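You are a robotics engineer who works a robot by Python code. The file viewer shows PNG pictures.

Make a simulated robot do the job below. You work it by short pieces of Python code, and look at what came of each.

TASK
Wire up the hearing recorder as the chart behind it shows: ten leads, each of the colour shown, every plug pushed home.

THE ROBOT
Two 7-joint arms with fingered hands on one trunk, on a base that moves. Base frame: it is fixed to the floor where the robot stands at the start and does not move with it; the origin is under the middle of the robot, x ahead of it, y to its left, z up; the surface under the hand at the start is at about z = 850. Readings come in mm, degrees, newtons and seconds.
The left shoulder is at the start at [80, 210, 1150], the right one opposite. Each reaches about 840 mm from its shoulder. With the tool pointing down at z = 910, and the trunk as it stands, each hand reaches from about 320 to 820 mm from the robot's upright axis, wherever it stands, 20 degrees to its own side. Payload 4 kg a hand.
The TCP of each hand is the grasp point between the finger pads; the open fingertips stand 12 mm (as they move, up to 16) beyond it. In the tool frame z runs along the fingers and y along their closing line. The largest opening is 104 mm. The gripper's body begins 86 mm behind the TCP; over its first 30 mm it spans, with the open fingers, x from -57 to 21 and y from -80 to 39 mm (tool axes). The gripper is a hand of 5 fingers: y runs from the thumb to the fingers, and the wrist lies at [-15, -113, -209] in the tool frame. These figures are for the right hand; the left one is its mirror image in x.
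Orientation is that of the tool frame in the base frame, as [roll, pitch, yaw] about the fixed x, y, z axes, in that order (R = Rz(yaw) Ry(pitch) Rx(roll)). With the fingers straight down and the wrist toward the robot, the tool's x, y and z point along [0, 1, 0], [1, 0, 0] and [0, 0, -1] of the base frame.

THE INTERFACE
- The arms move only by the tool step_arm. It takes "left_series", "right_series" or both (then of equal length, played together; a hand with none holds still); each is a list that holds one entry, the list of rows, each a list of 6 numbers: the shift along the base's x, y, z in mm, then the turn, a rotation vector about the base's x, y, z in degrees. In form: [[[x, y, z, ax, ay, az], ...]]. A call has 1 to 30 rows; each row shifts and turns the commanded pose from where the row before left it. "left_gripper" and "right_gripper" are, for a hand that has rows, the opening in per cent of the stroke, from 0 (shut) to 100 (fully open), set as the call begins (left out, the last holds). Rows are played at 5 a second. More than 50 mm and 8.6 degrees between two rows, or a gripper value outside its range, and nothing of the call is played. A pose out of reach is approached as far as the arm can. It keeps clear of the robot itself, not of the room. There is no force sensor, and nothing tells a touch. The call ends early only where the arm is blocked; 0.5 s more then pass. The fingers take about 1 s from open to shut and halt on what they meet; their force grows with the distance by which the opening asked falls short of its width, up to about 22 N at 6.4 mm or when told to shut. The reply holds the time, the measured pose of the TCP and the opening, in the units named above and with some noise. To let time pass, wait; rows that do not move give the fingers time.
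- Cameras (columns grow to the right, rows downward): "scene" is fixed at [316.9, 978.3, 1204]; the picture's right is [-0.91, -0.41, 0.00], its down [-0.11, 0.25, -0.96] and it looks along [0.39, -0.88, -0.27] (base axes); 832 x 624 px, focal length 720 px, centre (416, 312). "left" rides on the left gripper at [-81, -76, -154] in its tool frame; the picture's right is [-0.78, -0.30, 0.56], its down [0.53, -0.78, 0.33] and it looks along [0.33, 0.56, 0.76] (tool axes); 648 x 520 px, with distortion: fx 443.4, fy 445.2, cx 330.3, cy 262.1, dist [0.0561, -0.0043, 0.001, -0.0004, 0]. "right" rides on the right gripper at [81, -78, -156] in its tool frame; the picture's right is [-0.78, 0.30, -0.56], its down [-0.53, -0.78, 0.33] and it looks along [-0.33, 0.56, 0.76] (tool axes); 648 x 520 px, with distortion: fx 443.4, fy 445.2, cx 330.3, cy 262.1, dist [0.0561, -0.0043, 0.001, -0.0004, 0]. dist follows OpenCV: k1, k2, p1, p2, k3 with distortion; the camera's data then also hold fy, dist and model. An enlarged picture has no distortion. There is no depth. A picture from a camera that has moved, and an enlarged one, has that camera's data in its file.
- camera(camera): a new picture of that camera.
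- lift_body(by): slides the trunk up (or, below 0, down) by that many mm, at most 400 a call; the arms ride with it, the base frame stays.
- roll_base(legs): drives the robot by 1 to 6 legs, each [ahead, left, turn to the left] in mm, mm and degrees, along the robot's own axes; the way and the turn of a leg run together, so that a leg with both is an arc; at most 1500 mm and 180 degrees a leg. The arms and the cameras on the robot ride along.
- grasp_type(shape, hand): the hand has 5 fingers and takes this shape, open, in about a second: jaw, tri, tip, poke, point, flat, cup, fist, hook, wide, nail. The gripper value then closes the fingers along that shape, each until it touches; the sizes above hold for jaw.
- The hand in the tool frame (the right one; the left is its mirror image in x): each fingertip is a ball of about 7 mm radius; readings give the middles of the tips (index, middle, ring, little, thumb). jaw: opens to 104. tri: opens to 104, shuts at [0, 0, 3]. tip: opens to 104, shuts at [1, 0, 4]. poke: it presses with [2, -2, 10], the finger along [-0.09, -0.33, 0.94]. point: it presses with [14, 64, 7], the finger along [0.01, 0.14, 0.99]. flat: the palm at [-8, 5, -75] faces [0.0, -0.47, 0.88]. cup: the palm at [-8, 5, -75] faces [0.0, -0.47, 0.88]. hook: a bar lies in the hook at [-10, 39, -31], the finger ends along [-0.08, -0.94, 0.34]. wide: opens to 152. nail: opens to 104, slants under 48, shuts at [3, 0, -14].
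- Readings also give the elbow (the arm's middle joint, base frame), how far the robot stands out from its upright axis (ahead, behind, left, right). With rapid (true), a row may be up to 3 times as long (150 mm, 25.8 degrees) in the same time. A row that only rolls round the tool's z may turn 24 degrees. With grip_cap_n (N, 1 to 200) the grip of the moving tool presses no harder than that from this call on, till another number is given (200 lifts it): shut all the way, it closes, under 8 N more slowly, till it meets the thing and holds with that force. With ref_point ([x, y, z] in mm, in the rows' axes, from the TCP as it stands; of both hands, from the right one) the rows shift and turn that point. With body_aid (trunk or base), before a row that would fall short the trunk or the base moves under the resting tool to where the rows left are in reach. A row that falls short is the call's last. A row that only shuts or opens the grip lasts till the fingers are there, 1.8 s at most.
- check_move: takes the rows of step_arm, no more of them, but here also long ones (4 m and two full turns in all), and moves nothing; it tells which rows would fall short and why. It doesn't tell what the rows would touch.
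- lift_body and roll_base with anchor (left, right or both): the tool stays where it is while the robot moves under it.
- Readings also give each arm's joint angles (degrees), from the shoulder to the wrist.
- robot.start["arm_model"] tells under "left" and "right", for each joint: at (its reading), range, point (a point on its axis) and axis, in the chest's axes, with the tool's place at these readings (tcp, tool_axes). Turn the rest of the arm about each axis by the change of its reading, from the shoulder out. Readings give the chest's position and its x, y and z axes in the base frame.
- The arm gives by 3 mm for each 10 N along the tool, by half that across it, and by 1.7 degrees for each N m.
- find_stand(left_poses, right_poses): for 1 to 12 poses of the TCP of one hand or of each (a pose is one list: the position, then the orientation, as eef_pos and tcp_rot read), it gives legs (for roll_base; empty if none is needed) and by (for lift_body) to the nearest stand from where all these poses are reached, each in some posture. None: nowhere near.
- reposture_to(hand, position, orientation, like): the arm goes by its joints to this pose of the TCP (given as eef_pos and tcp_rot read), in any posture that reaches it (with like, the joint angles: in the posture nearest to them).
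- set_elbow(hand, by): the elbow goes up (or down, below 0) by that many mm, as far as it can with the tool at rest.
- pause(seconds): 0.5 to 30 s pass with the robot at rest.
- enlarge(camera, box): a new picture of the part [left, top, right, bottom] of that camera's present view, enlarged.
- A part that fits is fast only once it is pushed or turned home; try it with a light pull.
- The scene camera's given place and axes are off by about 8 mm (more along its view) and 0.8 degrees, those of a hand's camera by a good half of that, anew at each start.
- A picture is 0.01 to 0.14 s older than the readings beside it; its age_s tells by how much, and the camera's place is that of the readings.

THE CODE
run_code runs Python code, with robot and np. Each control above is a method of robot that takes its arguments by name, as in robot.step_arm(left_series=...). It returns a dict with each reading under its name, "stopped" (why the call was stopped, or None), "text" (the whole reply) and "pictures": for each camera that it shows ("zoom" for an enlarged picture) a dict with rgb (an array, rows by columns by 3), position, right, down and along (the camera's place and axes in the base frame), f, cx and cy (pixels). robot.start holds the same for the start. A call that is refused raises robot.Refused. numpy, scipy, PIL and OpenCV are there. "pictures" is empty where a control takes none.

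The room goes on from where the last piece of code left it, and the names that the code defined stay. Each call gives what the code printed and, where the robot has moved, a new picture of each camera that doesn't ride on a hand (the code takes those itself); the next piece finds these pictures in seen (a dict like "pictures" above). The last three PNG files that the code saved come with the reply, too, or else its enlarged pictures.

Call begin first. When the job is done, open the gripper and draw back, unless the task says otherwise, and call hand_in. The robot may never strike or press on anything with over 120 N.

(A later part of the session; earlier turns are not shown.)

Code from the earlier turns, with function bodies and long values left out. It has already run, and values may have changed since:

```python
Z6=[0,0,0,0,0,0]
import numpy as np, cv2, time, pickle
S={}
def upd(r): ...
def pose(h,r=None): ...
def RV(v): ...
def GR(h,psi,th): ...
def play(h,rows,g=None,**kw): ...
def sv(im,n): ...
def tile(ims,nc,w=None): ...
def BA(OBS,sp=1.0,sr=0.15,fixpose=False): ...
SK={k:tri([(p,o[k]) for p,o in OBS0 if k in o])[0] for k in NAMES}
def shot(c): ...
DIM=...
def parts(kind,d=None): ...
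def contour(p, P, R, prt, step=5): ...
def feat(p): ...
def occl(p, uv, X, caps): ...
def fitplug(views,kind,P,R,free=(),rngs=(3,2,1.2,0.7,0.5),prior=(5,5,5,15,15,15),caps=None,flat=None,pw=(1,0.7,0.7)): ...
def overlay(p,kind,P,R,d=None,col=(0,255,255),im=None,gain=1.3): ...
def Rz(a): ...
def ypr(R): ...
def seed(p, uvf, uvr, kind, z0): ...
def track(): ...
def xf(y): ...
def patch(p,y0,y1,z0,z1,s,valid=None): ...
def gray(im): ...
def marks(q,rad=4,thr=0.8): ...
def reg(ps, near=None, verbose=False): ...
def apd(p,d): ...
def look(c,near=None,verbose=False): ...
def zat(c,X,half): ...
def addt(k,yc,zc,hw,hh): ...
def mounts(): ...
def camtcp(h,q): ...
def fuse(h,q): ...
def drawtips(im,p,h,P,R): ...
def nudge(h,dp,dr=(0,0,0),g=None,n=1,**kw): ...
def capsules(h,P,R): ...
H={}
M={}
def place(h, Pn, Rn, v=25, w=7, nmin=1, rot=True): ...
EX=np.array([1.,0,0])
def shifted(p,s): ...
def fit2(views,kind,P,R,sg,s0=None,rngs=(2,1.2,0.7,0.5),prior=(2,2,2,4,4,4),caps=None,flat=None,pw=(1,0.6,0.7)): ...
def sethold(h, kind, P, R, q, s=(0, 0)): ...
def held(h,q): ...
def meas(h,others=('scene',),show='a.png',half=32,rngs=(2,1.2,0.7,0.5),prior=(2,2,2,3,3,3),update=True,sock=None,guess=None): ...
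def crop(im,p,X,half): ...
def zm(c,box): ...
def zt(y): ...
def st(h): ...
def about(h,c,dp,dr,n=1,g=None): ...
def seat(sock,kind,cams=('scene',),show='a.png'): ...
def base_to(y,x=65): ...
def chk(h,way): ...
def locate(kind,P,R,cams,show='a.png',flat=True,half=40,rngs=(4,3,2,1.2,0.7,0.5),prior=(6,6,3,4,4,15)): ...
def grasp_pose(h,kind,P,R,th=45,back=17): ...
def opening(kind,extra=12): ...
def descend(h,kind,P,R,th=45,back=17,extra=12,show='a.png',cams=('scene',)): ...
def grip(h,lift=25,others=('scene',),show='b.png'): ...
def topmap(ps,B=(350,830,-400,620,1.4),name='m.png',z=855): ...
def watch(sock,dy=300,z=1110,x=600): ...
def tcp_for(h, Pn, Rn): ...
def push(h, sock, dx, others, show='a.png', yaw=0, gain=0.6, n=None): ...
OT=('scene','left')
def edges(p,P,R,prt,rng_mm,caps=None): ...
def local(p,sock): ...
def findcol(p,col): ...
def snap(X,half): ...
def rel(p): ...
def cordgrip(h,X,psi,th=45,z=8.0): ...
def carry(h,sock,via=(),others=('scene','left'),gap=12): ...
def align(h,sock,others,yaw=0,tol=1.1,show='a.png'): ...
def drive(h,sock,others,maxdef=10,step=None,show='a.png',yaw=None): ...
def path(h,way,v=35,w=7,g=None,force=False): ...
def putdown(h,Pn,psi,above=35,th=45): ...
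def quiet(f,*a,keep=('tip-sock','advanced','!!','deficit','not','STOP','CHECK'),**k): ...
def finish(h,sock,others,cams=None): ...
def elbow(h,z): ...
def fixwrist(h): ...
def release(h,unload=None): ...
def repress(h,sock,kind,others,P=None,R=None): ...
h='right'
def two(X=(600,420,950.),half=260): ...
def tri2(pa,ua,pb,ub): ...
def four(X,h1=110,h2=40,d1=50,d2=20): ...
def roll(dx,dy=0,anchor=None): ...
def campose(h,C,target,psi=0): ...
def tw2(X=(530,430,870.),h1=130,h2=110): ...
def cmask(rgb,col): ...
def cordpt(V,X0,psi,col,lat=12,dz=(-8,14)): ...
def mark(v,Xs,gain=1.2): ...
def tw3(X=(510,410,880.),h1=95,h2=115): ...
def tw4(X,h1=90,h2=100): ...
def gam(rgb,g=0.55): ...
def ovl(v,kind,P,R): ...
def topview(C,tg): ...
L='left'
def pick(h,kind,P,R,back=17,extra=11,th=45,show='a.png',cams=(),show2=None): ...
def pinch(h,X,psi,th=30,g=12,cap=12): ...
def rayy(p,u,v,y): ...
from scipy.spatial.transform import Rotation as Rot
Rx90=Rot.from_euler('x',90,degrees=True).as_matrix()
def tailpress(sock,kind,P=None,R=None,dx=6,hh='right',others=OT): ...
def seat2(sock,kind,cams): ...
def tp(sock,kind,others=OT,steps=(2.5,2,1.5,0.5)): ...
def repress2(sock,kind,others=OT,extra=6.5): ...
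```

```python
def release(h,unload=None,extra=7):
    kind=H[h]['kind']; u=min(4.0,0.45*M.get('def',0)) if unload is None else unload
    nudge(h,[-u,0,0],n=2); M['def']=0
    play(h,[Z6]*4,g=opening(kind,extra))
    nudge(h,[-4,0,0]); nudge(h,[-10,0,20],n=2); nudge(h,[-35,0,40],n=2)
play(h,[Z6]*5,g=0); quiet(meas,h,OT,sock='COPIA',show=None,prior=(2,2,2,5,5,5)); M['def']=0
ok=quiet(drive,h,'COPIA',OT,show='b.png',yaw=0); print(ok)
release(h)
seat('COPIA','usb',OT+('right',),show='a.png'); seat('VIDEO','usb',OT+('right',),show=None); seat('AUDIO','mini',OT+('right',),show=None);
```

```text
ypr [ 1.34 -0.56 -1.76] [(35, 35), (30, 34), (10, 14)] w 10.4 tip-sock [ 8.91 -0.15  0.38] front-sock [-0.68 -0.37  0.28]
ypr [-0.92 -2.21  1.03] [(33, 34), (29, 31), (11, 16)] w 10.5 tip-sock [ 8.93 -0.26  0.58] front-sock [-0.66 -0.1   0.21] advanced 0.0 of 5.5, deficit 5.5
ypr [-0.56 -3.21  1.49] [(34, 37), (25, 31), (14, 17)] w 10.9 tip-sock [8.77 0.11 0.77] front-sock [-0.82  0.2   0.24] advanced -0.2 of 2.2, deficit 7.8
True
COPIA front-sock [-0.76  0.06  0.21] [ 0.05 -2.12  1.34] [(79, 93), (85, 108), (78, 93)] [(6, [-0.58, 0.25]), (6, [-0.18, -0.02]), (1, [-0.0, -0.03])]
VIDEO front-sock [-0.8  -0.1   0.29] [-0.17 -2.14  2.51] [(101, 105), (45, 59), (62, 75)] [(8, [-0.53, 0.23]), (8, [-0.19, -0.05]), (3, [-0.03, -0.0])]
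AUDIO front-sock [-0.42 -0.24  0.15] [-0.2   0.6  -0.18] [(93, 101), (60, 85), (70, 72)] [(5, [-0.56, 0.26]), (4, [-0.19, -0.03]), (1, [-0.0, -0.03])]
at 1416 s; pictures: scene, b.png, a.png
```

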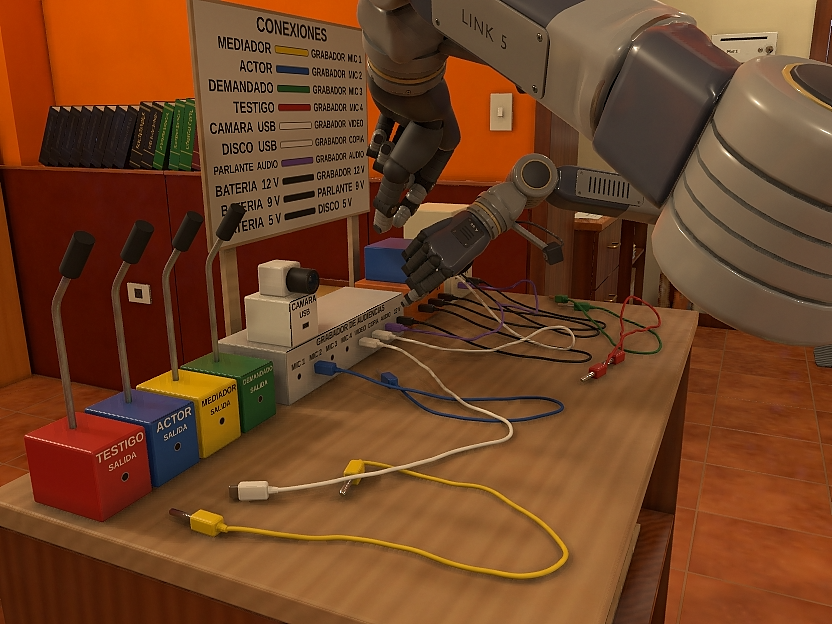

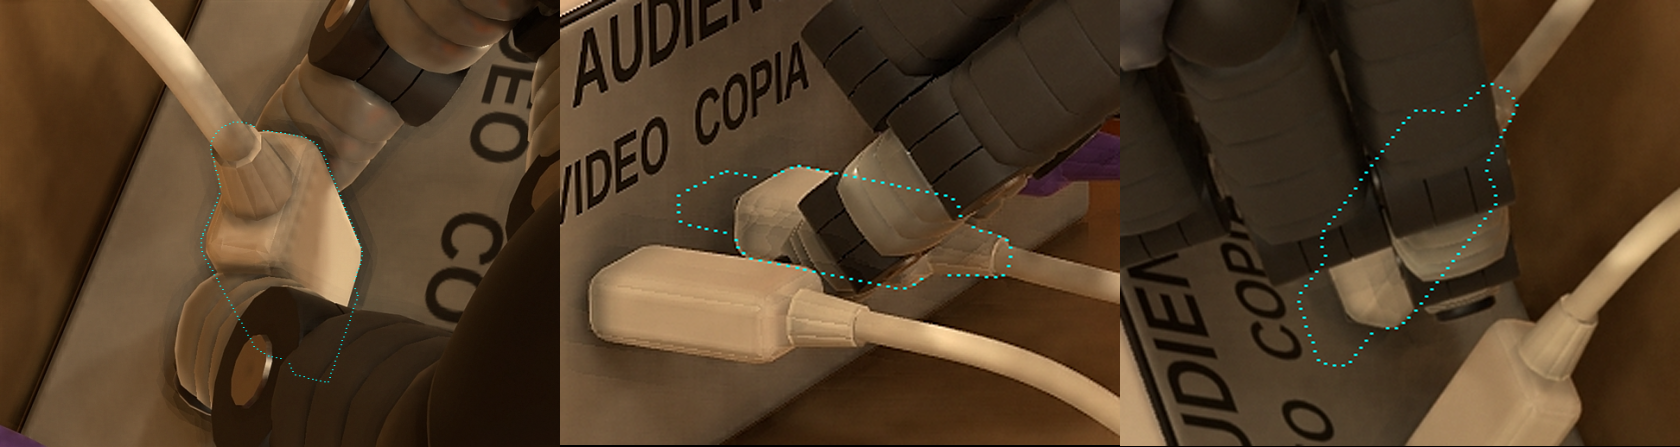

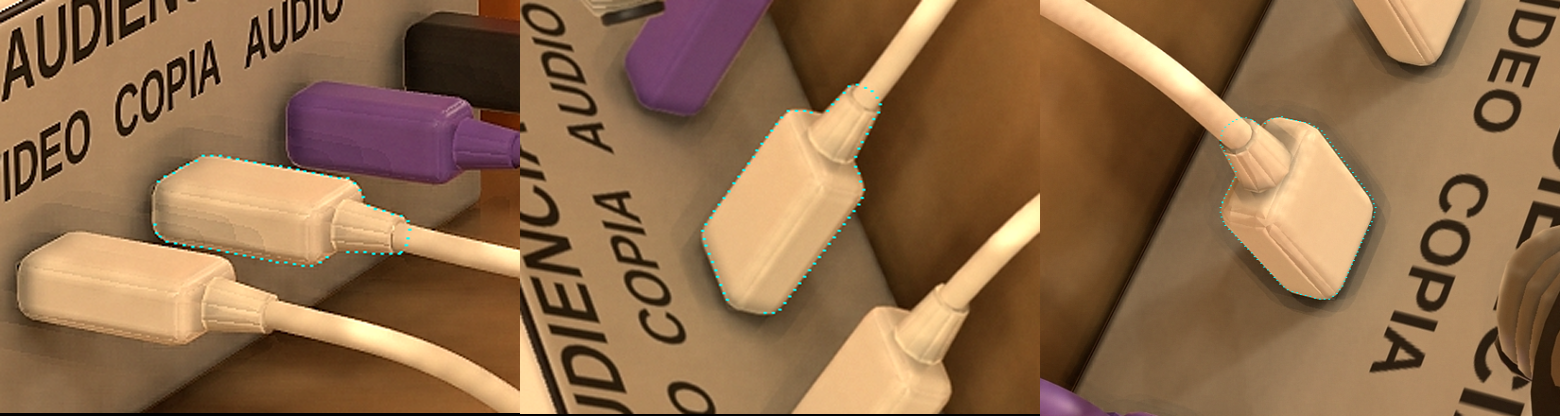

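```python
path(h,[([640,120,1050],GR(h,0,45))])
path(L,[([540,560,1150],GR(L,0,25))])
base_to(310,30)
way=[([620,380,1030],GR(h,0,45)),([675,490,965],GR(h,0,45))]
print(chk(h,way)); path(h,way,g=20)
P,R=locate('usb',np.array([722,503,859.]),Rz(8)@Rx90,('scene','right'),show='a.png',flat=False,prior=(8,8,2,4,4,20),rngs=(8,6,4,3,2,1.2,0.7,0.5))[:2]
print(S['right_elbow'],pose(L)[0])
```

```text
right at [ 639.8  117.6 1050.8] err [-0.2 -2.4  0.8] [-0.43  0.3  -0.42] elbow [348.4, -216.6, 1083.8] q [ 40.  72. -67.  99.  69. -59. -54.]
left at [ 539.9  557.6 1150.2] err [-0.1 -2.4  0.2] [-0.09 -0.1   0.06] elbow [216.9, 685.7, 1174.5] q [ 73.  88. -54.  76. 116. -98. -85.]
base [31.0, 311.1, 0.2] None
True
right at [674.2 489.2 965.5] err [-0.8 -0.8  0.5] [ 0.14 -0.1   0.04] elbow [390.7, 111.9, 1088.7] q [ -7.  72. -71.  55.  50. -40. -42.]
plug [722.77 504.77 857.42] [24.27  2.51 81.7 ] [(128, 137), (58, 64)] sh [-0.05 -0.02 -0.24  0.1 ] above table 1.89
[390.7, 111.9, 1088.7] [ 504.7  676.6 1152.1]
at 1423 s; pictures: scene, a.png
```

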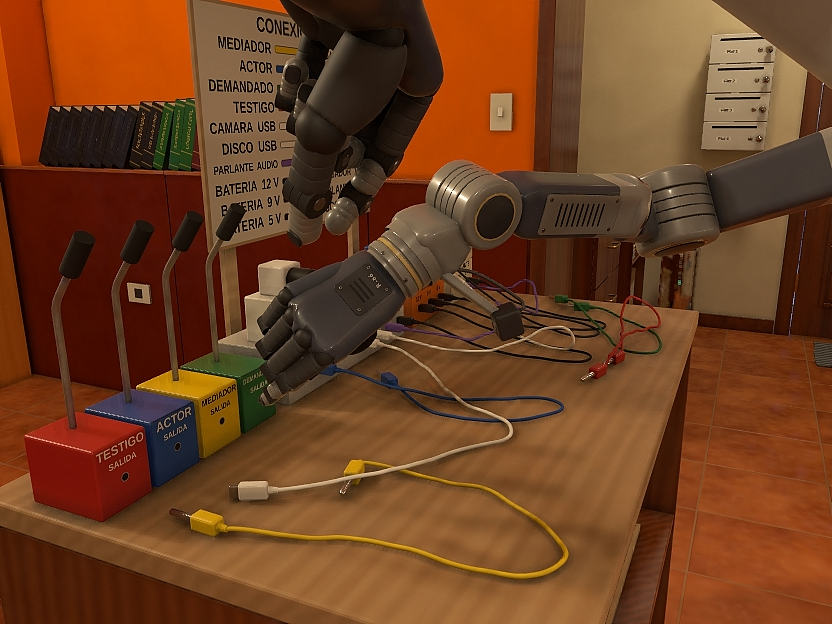

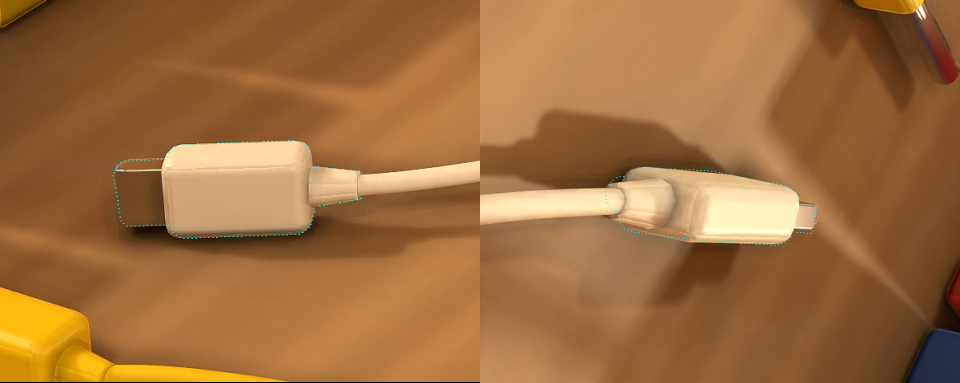

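```python
DIM['usbE']=dict(DIM['usb']); DIM['usbE'].update(W=10.2,H=17.2,pw=2.25,ph=6)
P,R=locate('usbE',P+[0,0,1],Rz(24),('scene','right'),show=None)[:2]
quiet(pick,h,'usbE',P,R,show=None,back=17,extra=10)
way=[([680,470,980],GR(h,15,45)),([630,360,1150],GR(h,5,45)),([590,220,1290],GR(h,0,50))]
print(chk(h,way)); path(h,way,v=22)
```

```text
plug [722.69 505.72 858.26] [27.76  0.05 -0.77] [(68, 80), (93, 93)] sh [-0.04 -0.01 -0.81 -0.09] above table -0.77
ypr [33.51 -7.32 -9.06] [(19, 19)] w 12.3
True
right at [ 590.1  217.4 1289.2] err [ 0.1 -2.6 -0.8] [-0.06 -0.   -0.08] elbow [337.4, -90.2, 1227.4] q [ 36. 100. -44.  86.  88. -78. -53.]
at 1439 s; pictures: scene, 2957_zoom.png, 2959_zoom.png, 2972_zoom.png
```

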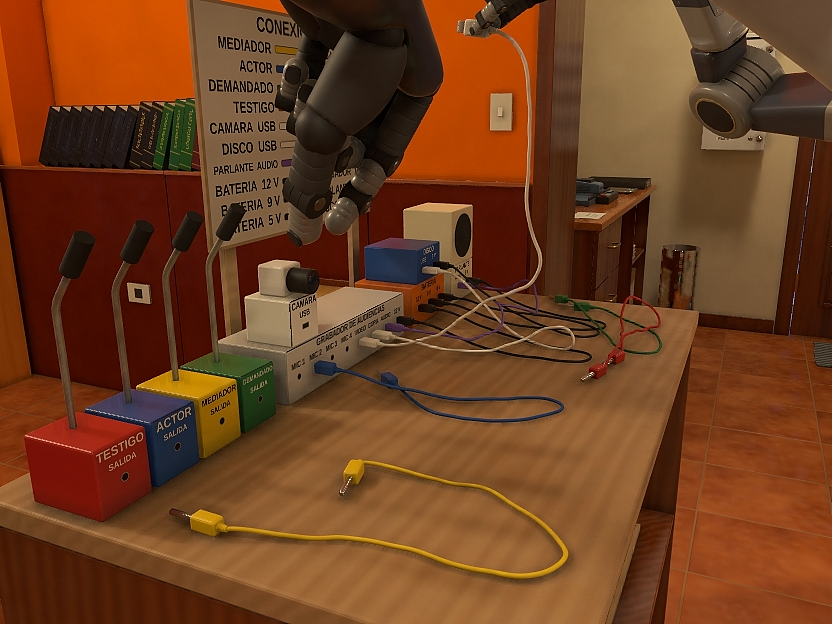

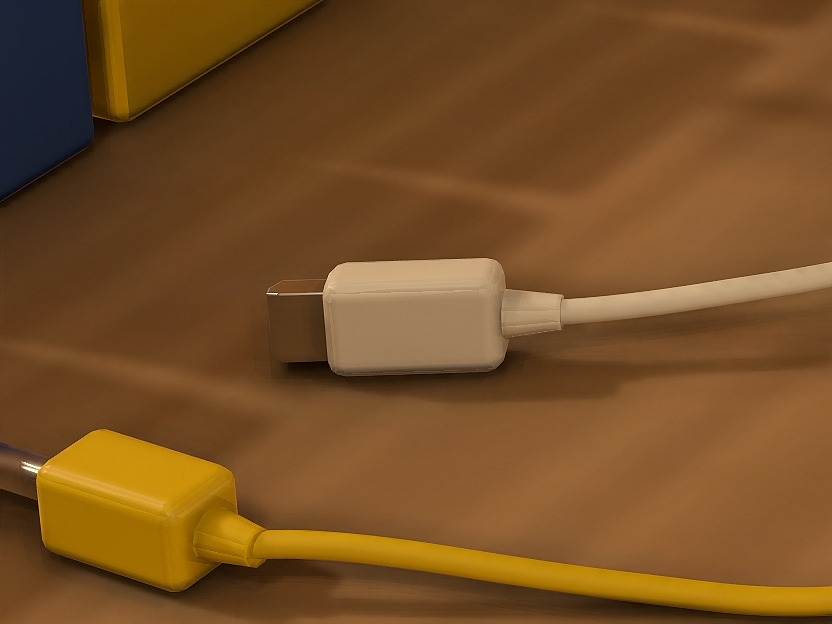

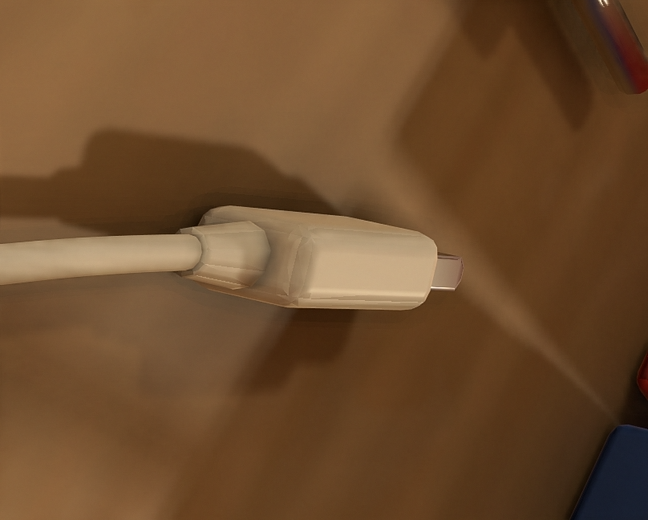

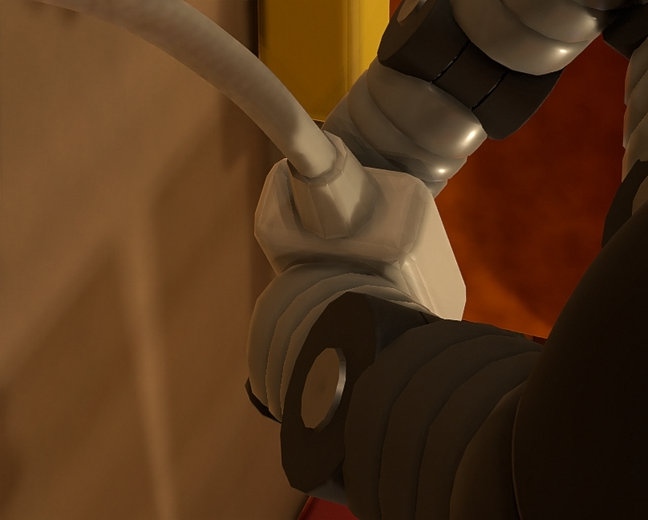

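```python
base_to(205,-50)
way=[([470,112,1220],GR(h,0,50)),([450,108,1100],GR(h,0,45))]
print(chk(h,way)); path(h,way,v=18)
path(L,[([560,400,1120],GR(L,0,25))])
c=look('left'); sv(gam(c['rgb'],0.8),'a.png')
```

```text
base [-58.5, 201.9, -0.1] None
True
right at [ 453.2  108.4 1100.5] err [3.2 0.4 0.5] [-0.07  0.1   0.03] elbow [202.3, -228.2, 1095.6] q [ 48.  74. -60. 113.  75. -68. -48.]
left at [ 558.7  400.8 1120.3] err [-1.3  0.8  0.3] [-0.09  0.2  -0.14] elbow [235.4, 630.0, 1186.8] q [ 42.  91. -63.  65. 106. -80. -74.]
at 1446 s; pictures: scene, a.png
```

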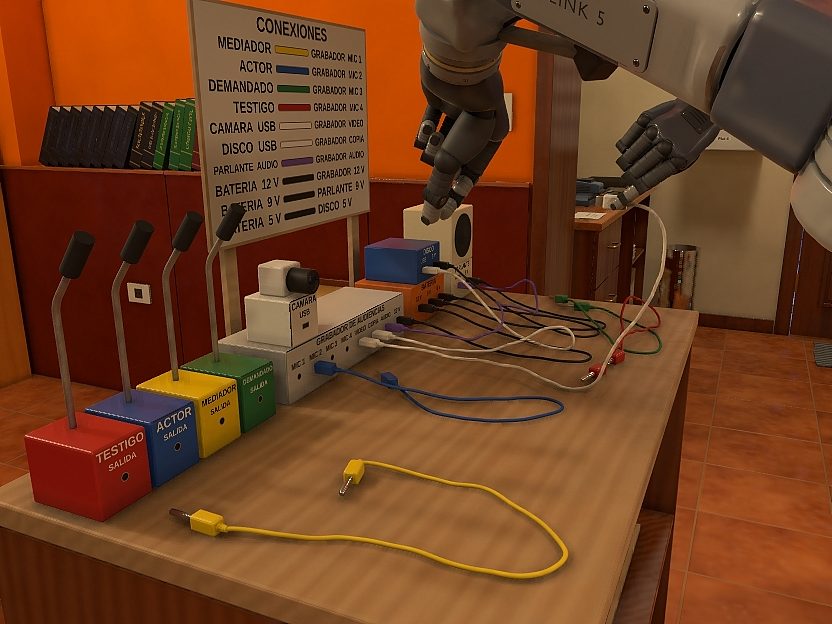

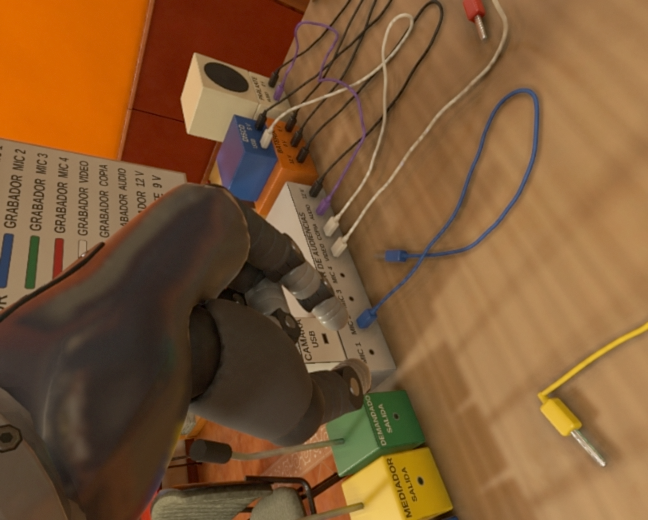

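```python
def Rx(a): return Rot.from_euler('x',a,degrees=True).as_matrix()
Gr=Rx(-35)@GR(h,0,45)
way=[([510,90,1040],Rx(-10)@GR(h,0,45)),([590,75,960],Rx(-25)@GR(h,0,45)),([635,68,895],Gr)]
print(chk(h,way)); path(h,way,v=18)
quiet(meas,h,OT,show='b.png',prior=(3,3,3,6,6,6),rngs=(3,2,1.2,0.7,0.5)); print(M['P'],ypr(M['R']))
c=look('left'); sv(gam(c['rgb'],0.8),'a.png')
```

```text
True
right at [635.9  68.9 892.1] err [ 0.9  0.9 -2.9] [ 0.09  0.04 -0.07] elbow [276.6, -135.9, 1093.6] q [ 23.  71. -82.  64.  53. -55. -72.]
ypr [  0.39  -0.59 -36.94] [(28, 29), (26, 34), (11, 19)] w 12.3
[657.48  66.09 890.03] [  0.39  -0.59 -36.94]
at 1450 s; pictures: scene, b.png, a.png
```

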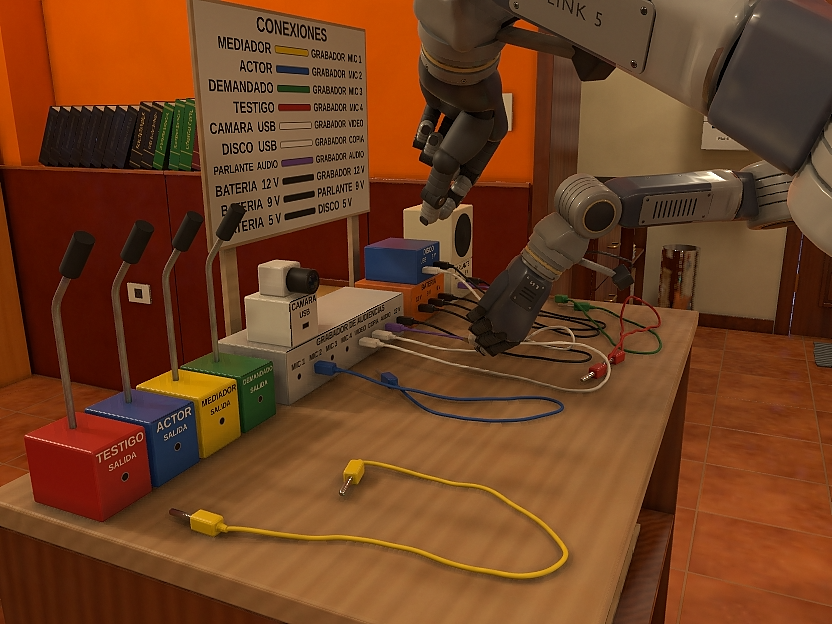

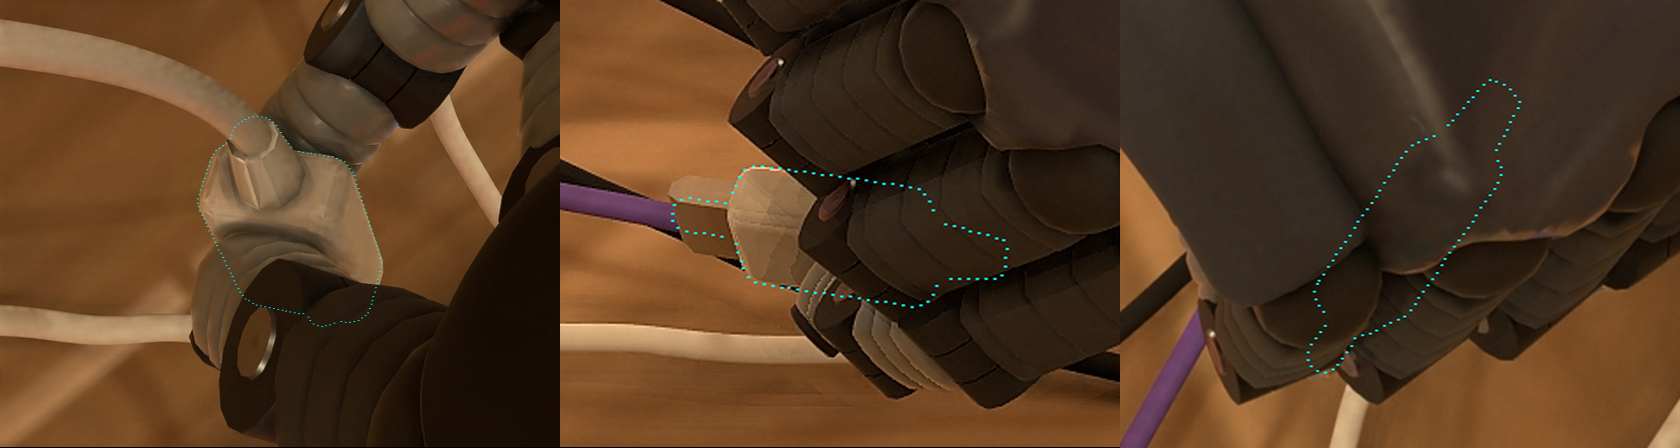

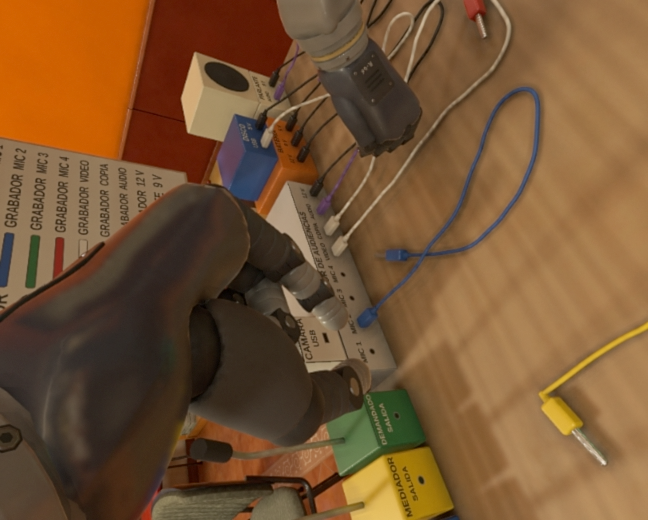

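```python
nudge(h,[12,6,-18],n=4)
v=zat('scene',pose(h)[0],45); sv(gam(v['rgb'],0.75),'b.png')
play(h,[Z6]*4,g=24)
nudge(h,[-3,8,20],n=3); nudge(h,[-10,10,70],n=3)
path(h,[([580,-20,1020],GR(h,0,45))])
c=look('left'); sv(gam(c['rgb'],0.8),'a.png')
topmap([c],B=(380,830,-100,420,1.6))
```

```text
right at [ 580.5  -19.4 1017.8] err [ 0.5  0.6 -2.2] [-0.14 -0.    0.06] elbow [181.4, -227.1, 1059.2] q [ 51.  66. -61.  80.  87. -62. -91.]
at 1457 s; pictures: scene, b.png, a.png, m.png
```

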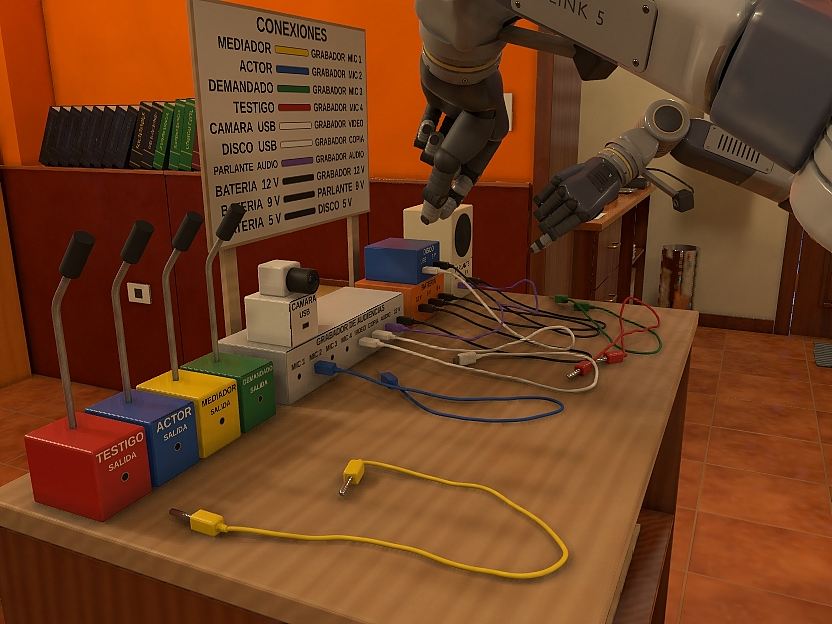

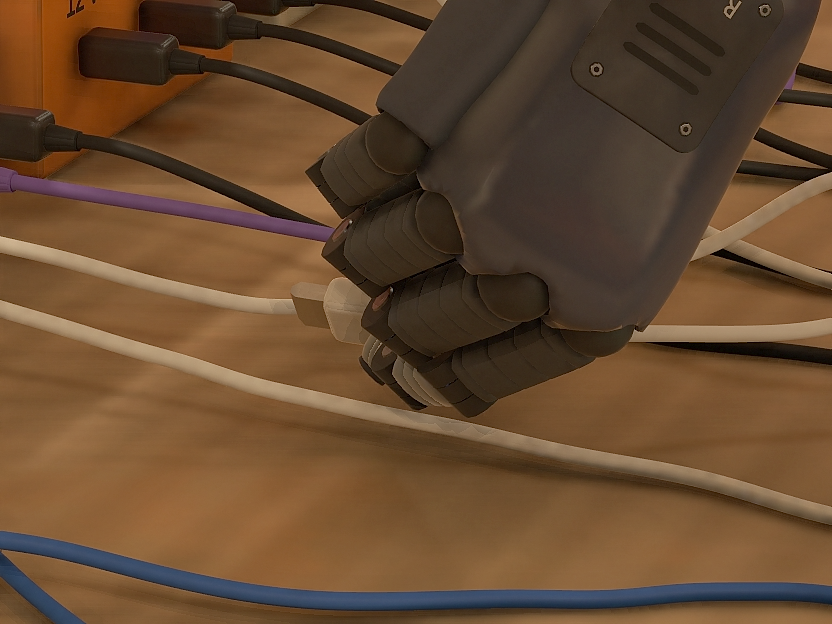

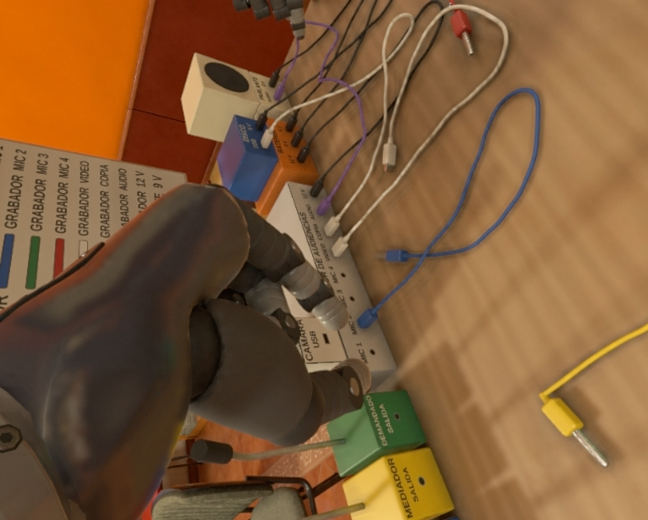

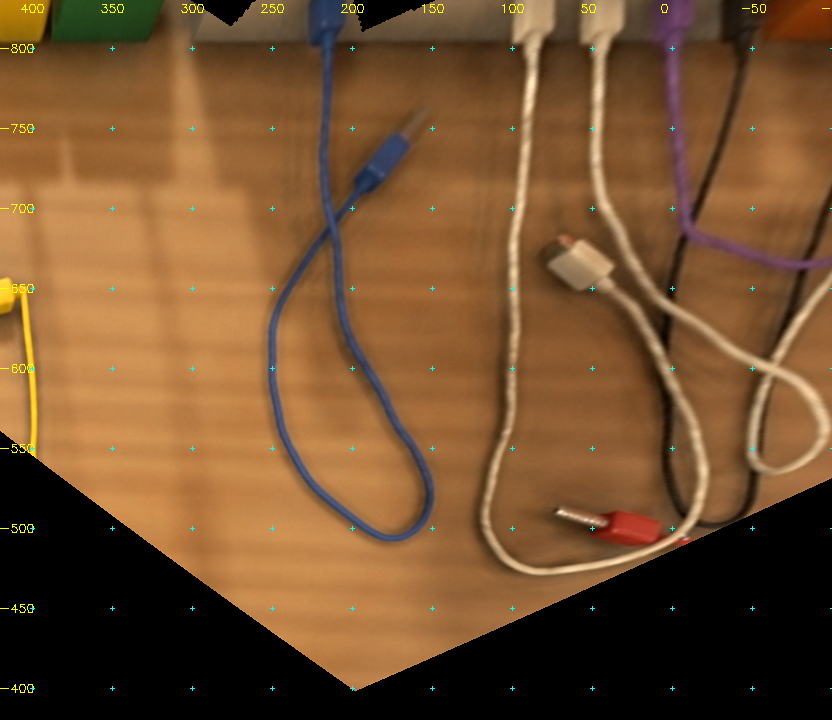

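```python
z=robot.enlarge(camera='scene',box=[440,290,680,470]); sv(gam(z['pictures']['zoom']['rgb'],0.75),'a.png')
look('left'); V=[zat(c,np.array([660,65,858.]),35) for c in ('scene','left')]
sv(tile([v['rgb'] for v in V],2,600),'b.png')
```

```text
at 1457 s; pictures: a.png, b.png
```

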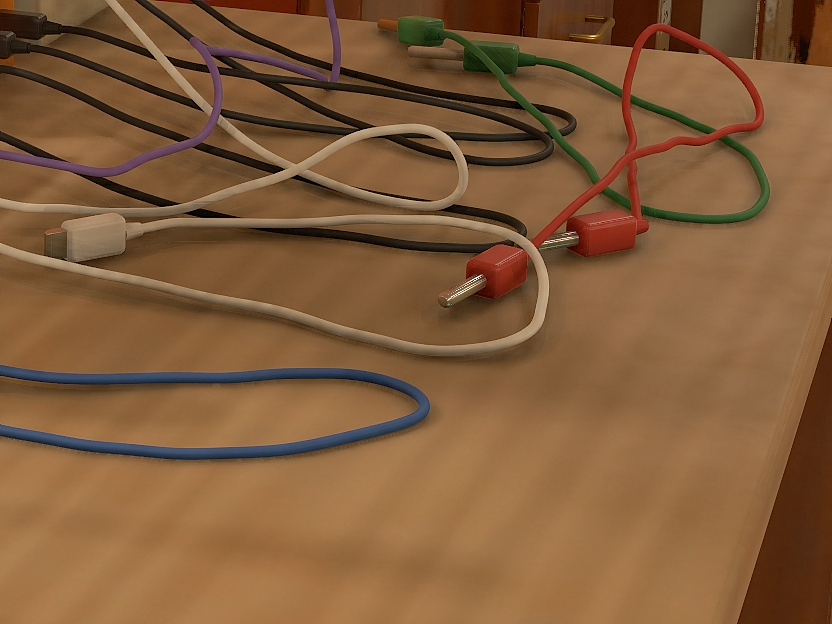

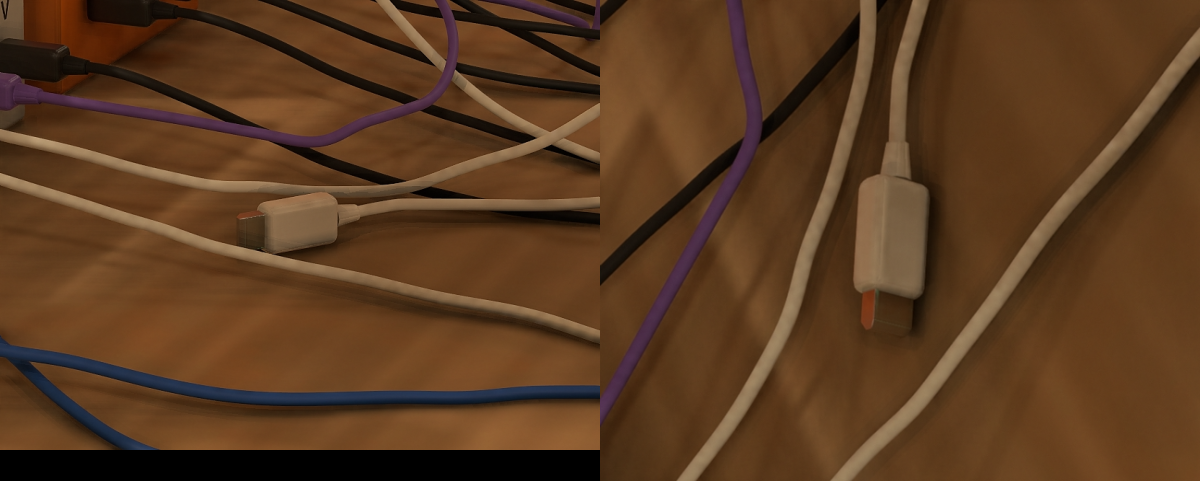

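```python
path(h,[([560,-40,1100],GR(h,0,45))])
base_to(290,20)
G=GR(L,90,45)
way=[([600,470,1080],GR(L,45,40)),([638,400,975],G)]
print(chk(L,way)); path(L,way,g=25)
P,R=locate('jack',np.array([640,437,858.]),Rz(97),('scene','left'),show='a.png',prior=(8,8,2,4,4,20),rngs=(8,6,4,3,2,1.2,0.7,0.5))[:2]
print(S['left_elbow'],pose(h)[0])
```

```text
right at [ 560.3  -41.  1103.9] err [ 0.3 -1.   3.9] [-0.14 -0.    0.06] elbow [178.1, -246.1, 1108.1] q [ 53.  75. -56.  82.  93. -70. -86.]
base [23.7, 289.5, -0.2] None
True
left at [635.6 401.1 975.6] err [-2.4  1.1  0.6] [ 0.3   0.28 -0.02] elbow [397.8, 535.6, 1168.6] q [  4.  87. -96.  66.  36. -99.  45.]
plug [639.01 439.87 857.45] [103.96  -0.42   0.44] [(82, 87), (93, 111)] sh [-0.19 -0.12  0.88  0.3 ] above table -0.32
[397.8, 535.6, 1168.6] [ 635.9   46.7 1102.1]
at 1463 s; pictures: scene, a.png
```

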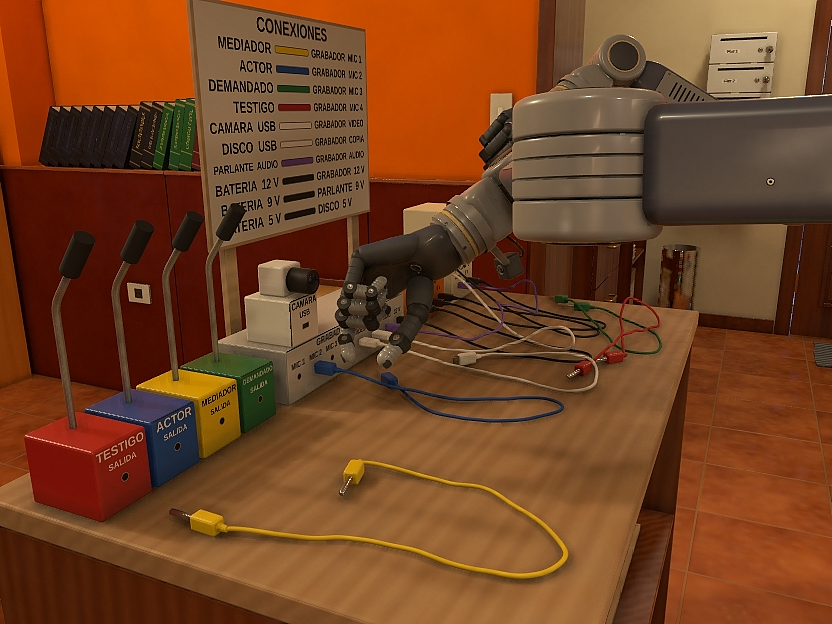

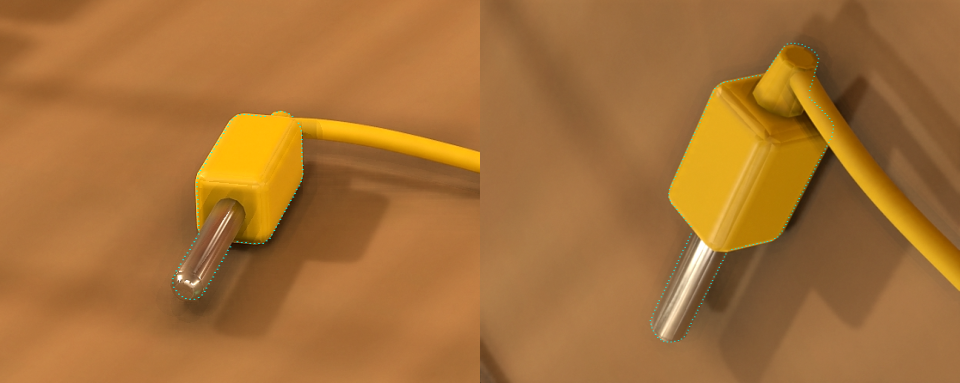

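```python
quiet(pick,L,'jack',P,R,show=None,back=15,extra=10)
way=[([650,400,910],GR(L,60,45)),([670,360,905],GR(L,0,45))]
print(chk(L,way)); path(L,way,v=20,w=6)
P1,R1=quiet(putdown,L,[695,335],-5)
path(L,[([600,480,1080],GR(L,0,35))]); watch('MIC1')
base_to(300,60)
path(h,[([645,330,965],GR(h,-5,45))],g=25)
P,R=locate('jack',P1,R1,('scene','right','left'),show='a.png')[:2]
```

```text
ypr [97.55 -3.62  2.85] [(18, 28)] w 13.6
True
left at [668.4 358.1 905.7] err [-1.6 -1.9  0.7] [-0.21 -0.2  -0.11] elbow [359.1, 642.9, 1248.2] q [  26.  101. -131.   78.   43.    6.    8.]
ypr [0.8  0.32 1.75] [(52, 52)] w 13.1
left at [ 600.9  482.5 1079.5] err [ 0.9  2.5 -0.5] [-0.08 -0.1   0.04] elbow [241.0, 761.9, 1240.3] q [ 58. 100. -85.  87. -58.  50. 101.]
left at [ 598.7  574.3 1112. ] err [-1.3  -0.66  2.  ] [-0.09  0.   -0.04] elbow [238.1, 761.4, 1241.5] q [ 59. 101. -79.  68. -50.  75.  92.]
base [60.4, 299.7, 0.1] None
right at [645.4 332.6 964. ] err [ 0.4  2.6 -1. ] [-0.01 -0.1   0.1 ] elbow [370.4, -32.0, 1040.2] q [ 24.  62. -75.  92.  41. -52. -35.]
plug [697.22 333.89 857.08] [-3.93  0.26 -0.13] [(93, 122), (105, 110), (141, 149)] sh [-0.48  0.07  0.15 -0.33  0.54  0.04] above table -0.84
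at 1490 s; pictures: scene, a.png
```

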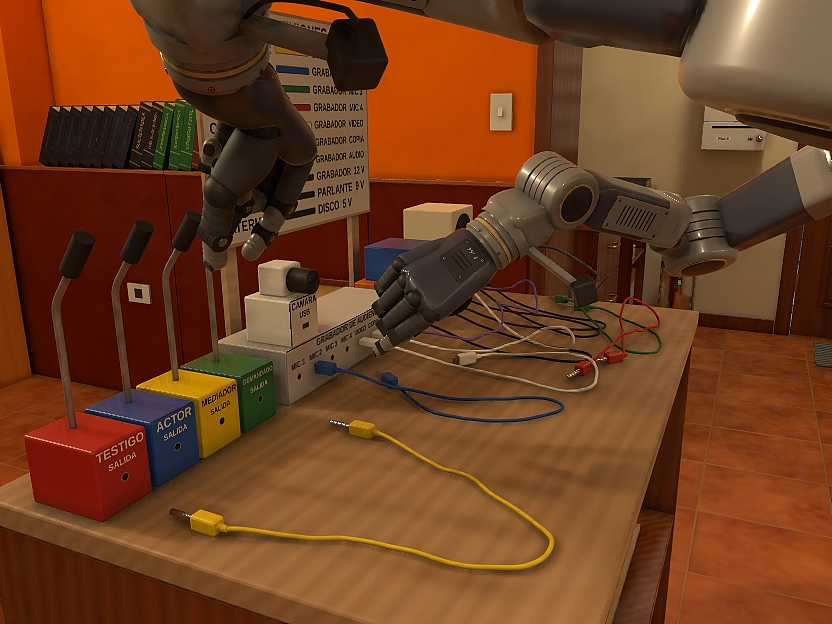

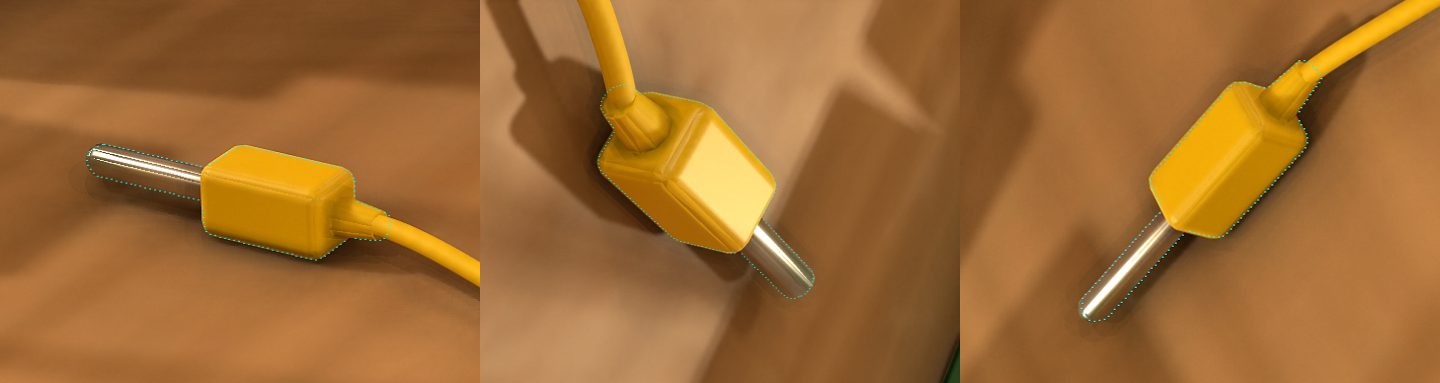

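```python
upd(robot.set_elbow(hand='right',by=60)); print(S['right_elbow'],S['right_joint angles'])
quiet(pick,h,'jack',P,R,show=None,back=17,extra=10)
quiet(meas,h,OT,show=None,prior=(3,3,3,6,6,6),rngs=(3,2,1.2,0.7,0.5))
carry(h,'MIC1')
e=quiet(align,h,'MIC1',OT,yaw=2,show='m.png'); print(e, S['right_tcp_rot'])
```

```text
[386.8, -50.7, 1093.2] [25.3, 72.5, -85.8, 91.7, 44.8, -44.6, -24.9]
ypr [-3.09  0.65 -1.35] [(43, 44)] w 12.3
ypr [-6.32 -1.83 -1.38] [(41, 42), (24, 32), (16, 24)] w 12.3
right at [749.5 278.6 885. ] err [0.37 0.67 2.07] [0.09 0.02 0.07] elbow [392.4, -36.4, 1083.5] q [ 23.  70. -87.  58.  96. -30. -86.]
ypr [3.15 2.37 3.09] [(38, 38), (72, 86), (62, 70)] w 12.0 tip-sock [-12.11   4.32  -2.52] front-sock [-41.54   2.7   -1.3 ]
ypr [ 2.54 -0.31 -2.31] [(41, 41), (86, 94), (50, 63)] w 12.0 tip-sock [-1.94  0.13 -0.07] front-sock [-31.41  -1.17  -0.23]
[-1.94  0.13 -0.07] [-177.7, 45.3, -176.9]
at 1499 s; pictures: scene, m.png
```

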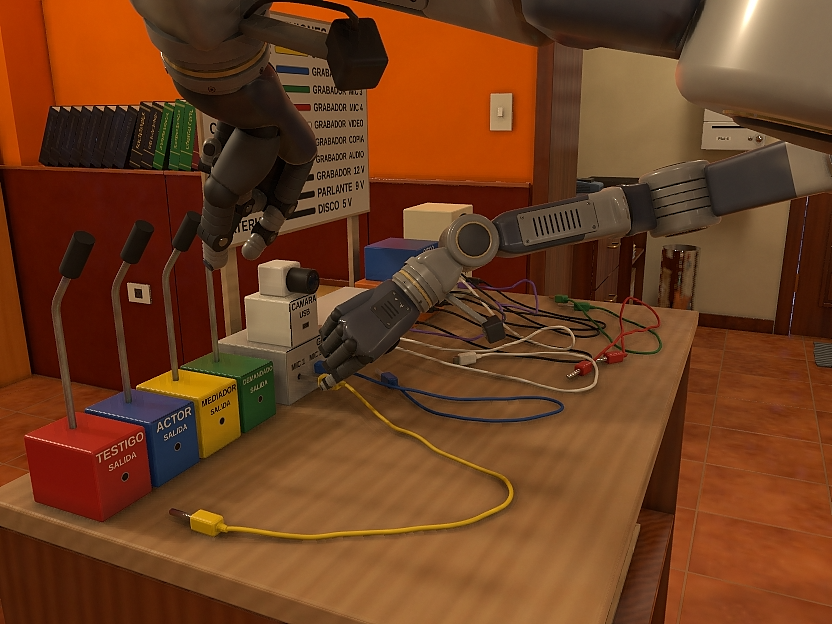

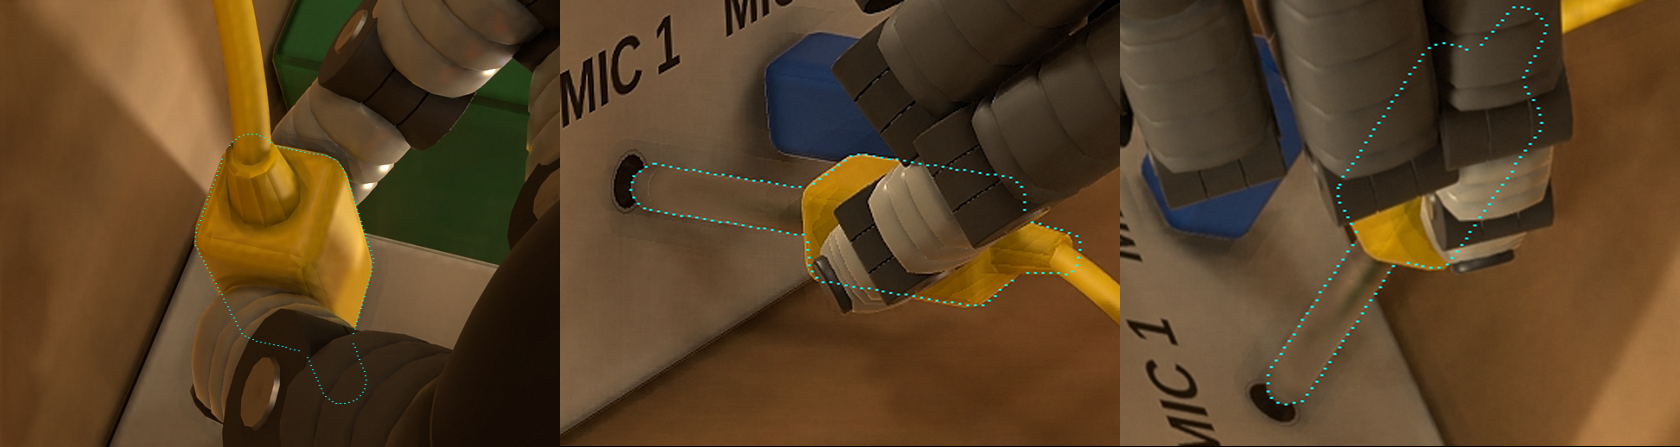

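```python
g=finish(h,'MIC1',OT,cams=OT+('right',)); print(g)
seat('MIC2','jack',OT+('right',),show='m.png');
```

```text
ypr [ 2.7  -1.86 -1.42] [(40, 40), (62, 69), (46, 50)] w 12.0 tip-sock [4.88 0.05 0.25] front-sock [-24.58  -1.34  -0.71] advanced 6.8 of 7.0, deficit 0.2
ypr [ 1.08 -0.63  0.31] [(33, 36), (55, 67), (39, 45)] w 12.0 tip-sock [10.56 -0.06 -0.05] front-sock [-18.94  -0.62  -0.37] advanced 5.6 of 7.0, deficit 1.5
ypr [ 1.19  0.31 -2.91] [(32, 33), (37, 45), (30, 33)] w 10.0 tip-sock [17.07  0.08 -0.03] front-sock [-12.42  -0.53   0.13] advanced 6.5 of 7.0, deficit 2.0
ypr [ 0.04 -0.49  2.01] [(32, 36), (32, 36), (23, 30)] w 10.1 tip-sock [19.    0.03  0.12] front-sock [-10.5    0.01  -0.13] advanced 1.9 of 7.0, deficit 7.1
ypr [-0.88 -0.4   2.83] [(50, 52), (36, 38), (16, 17)] w 10.2 tip-sock [22.71 -0.93 -0.01] front-sock [-6.79 -0.48 -0.22] advanced 3.7 of 3.0, deficit 6.4
ypr [ 0.52 -0.46  0.73] [(45, 46), (34, 42), (16, 19)] w 10.9 tip-sock [29.46 -0.66 -0.32] front-sock [-0.04 -0.93 -0.56] advanced 6.8 of 7.0, deficit 6.6
ypr [ 0.53 -0.42  0.38] [(42, 43), (32, 39), (15, 19)] w 10.7 tip-sock [30.33 -1.2  -0.3 ] front-sock [ 0.84 -1.47 -0.52] advanced 0.9 of 2.0, deficit 7.8
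ypr [-0.76  0.48 -0.14] [(41, 44), (37, 42), (10, 15)] w 10.8 tip-sock [30.56 -2.38 -1.  ] front-sock [ 1.07 -1.99 -0.76] advanced 0.2 of 2.0, deficit 9.5
MIC1 front-sock [-0.34 -0.22  0.02] [-0.83  0.76  0.33] [(87, 97), (54, 70), (66, 67)] [(2, [-0.36, 0.17]), (2, [-0.16, -0.01]), (1, [-0.04, 0.03])]
[-0.34 -0.22  0.02]
MIC2 front-sock [-0.4  -0.31  0.06] [-0.35  0.38 -4.65] [(67, 83), (79, 85), (67, 72)] [(4, [-0.38, 0.17]), (3, [-0.14, -0.04]), (1, [0.02, -0.03])]
at 1511 s; pictures: scene, b.png, a.png, m.png
```

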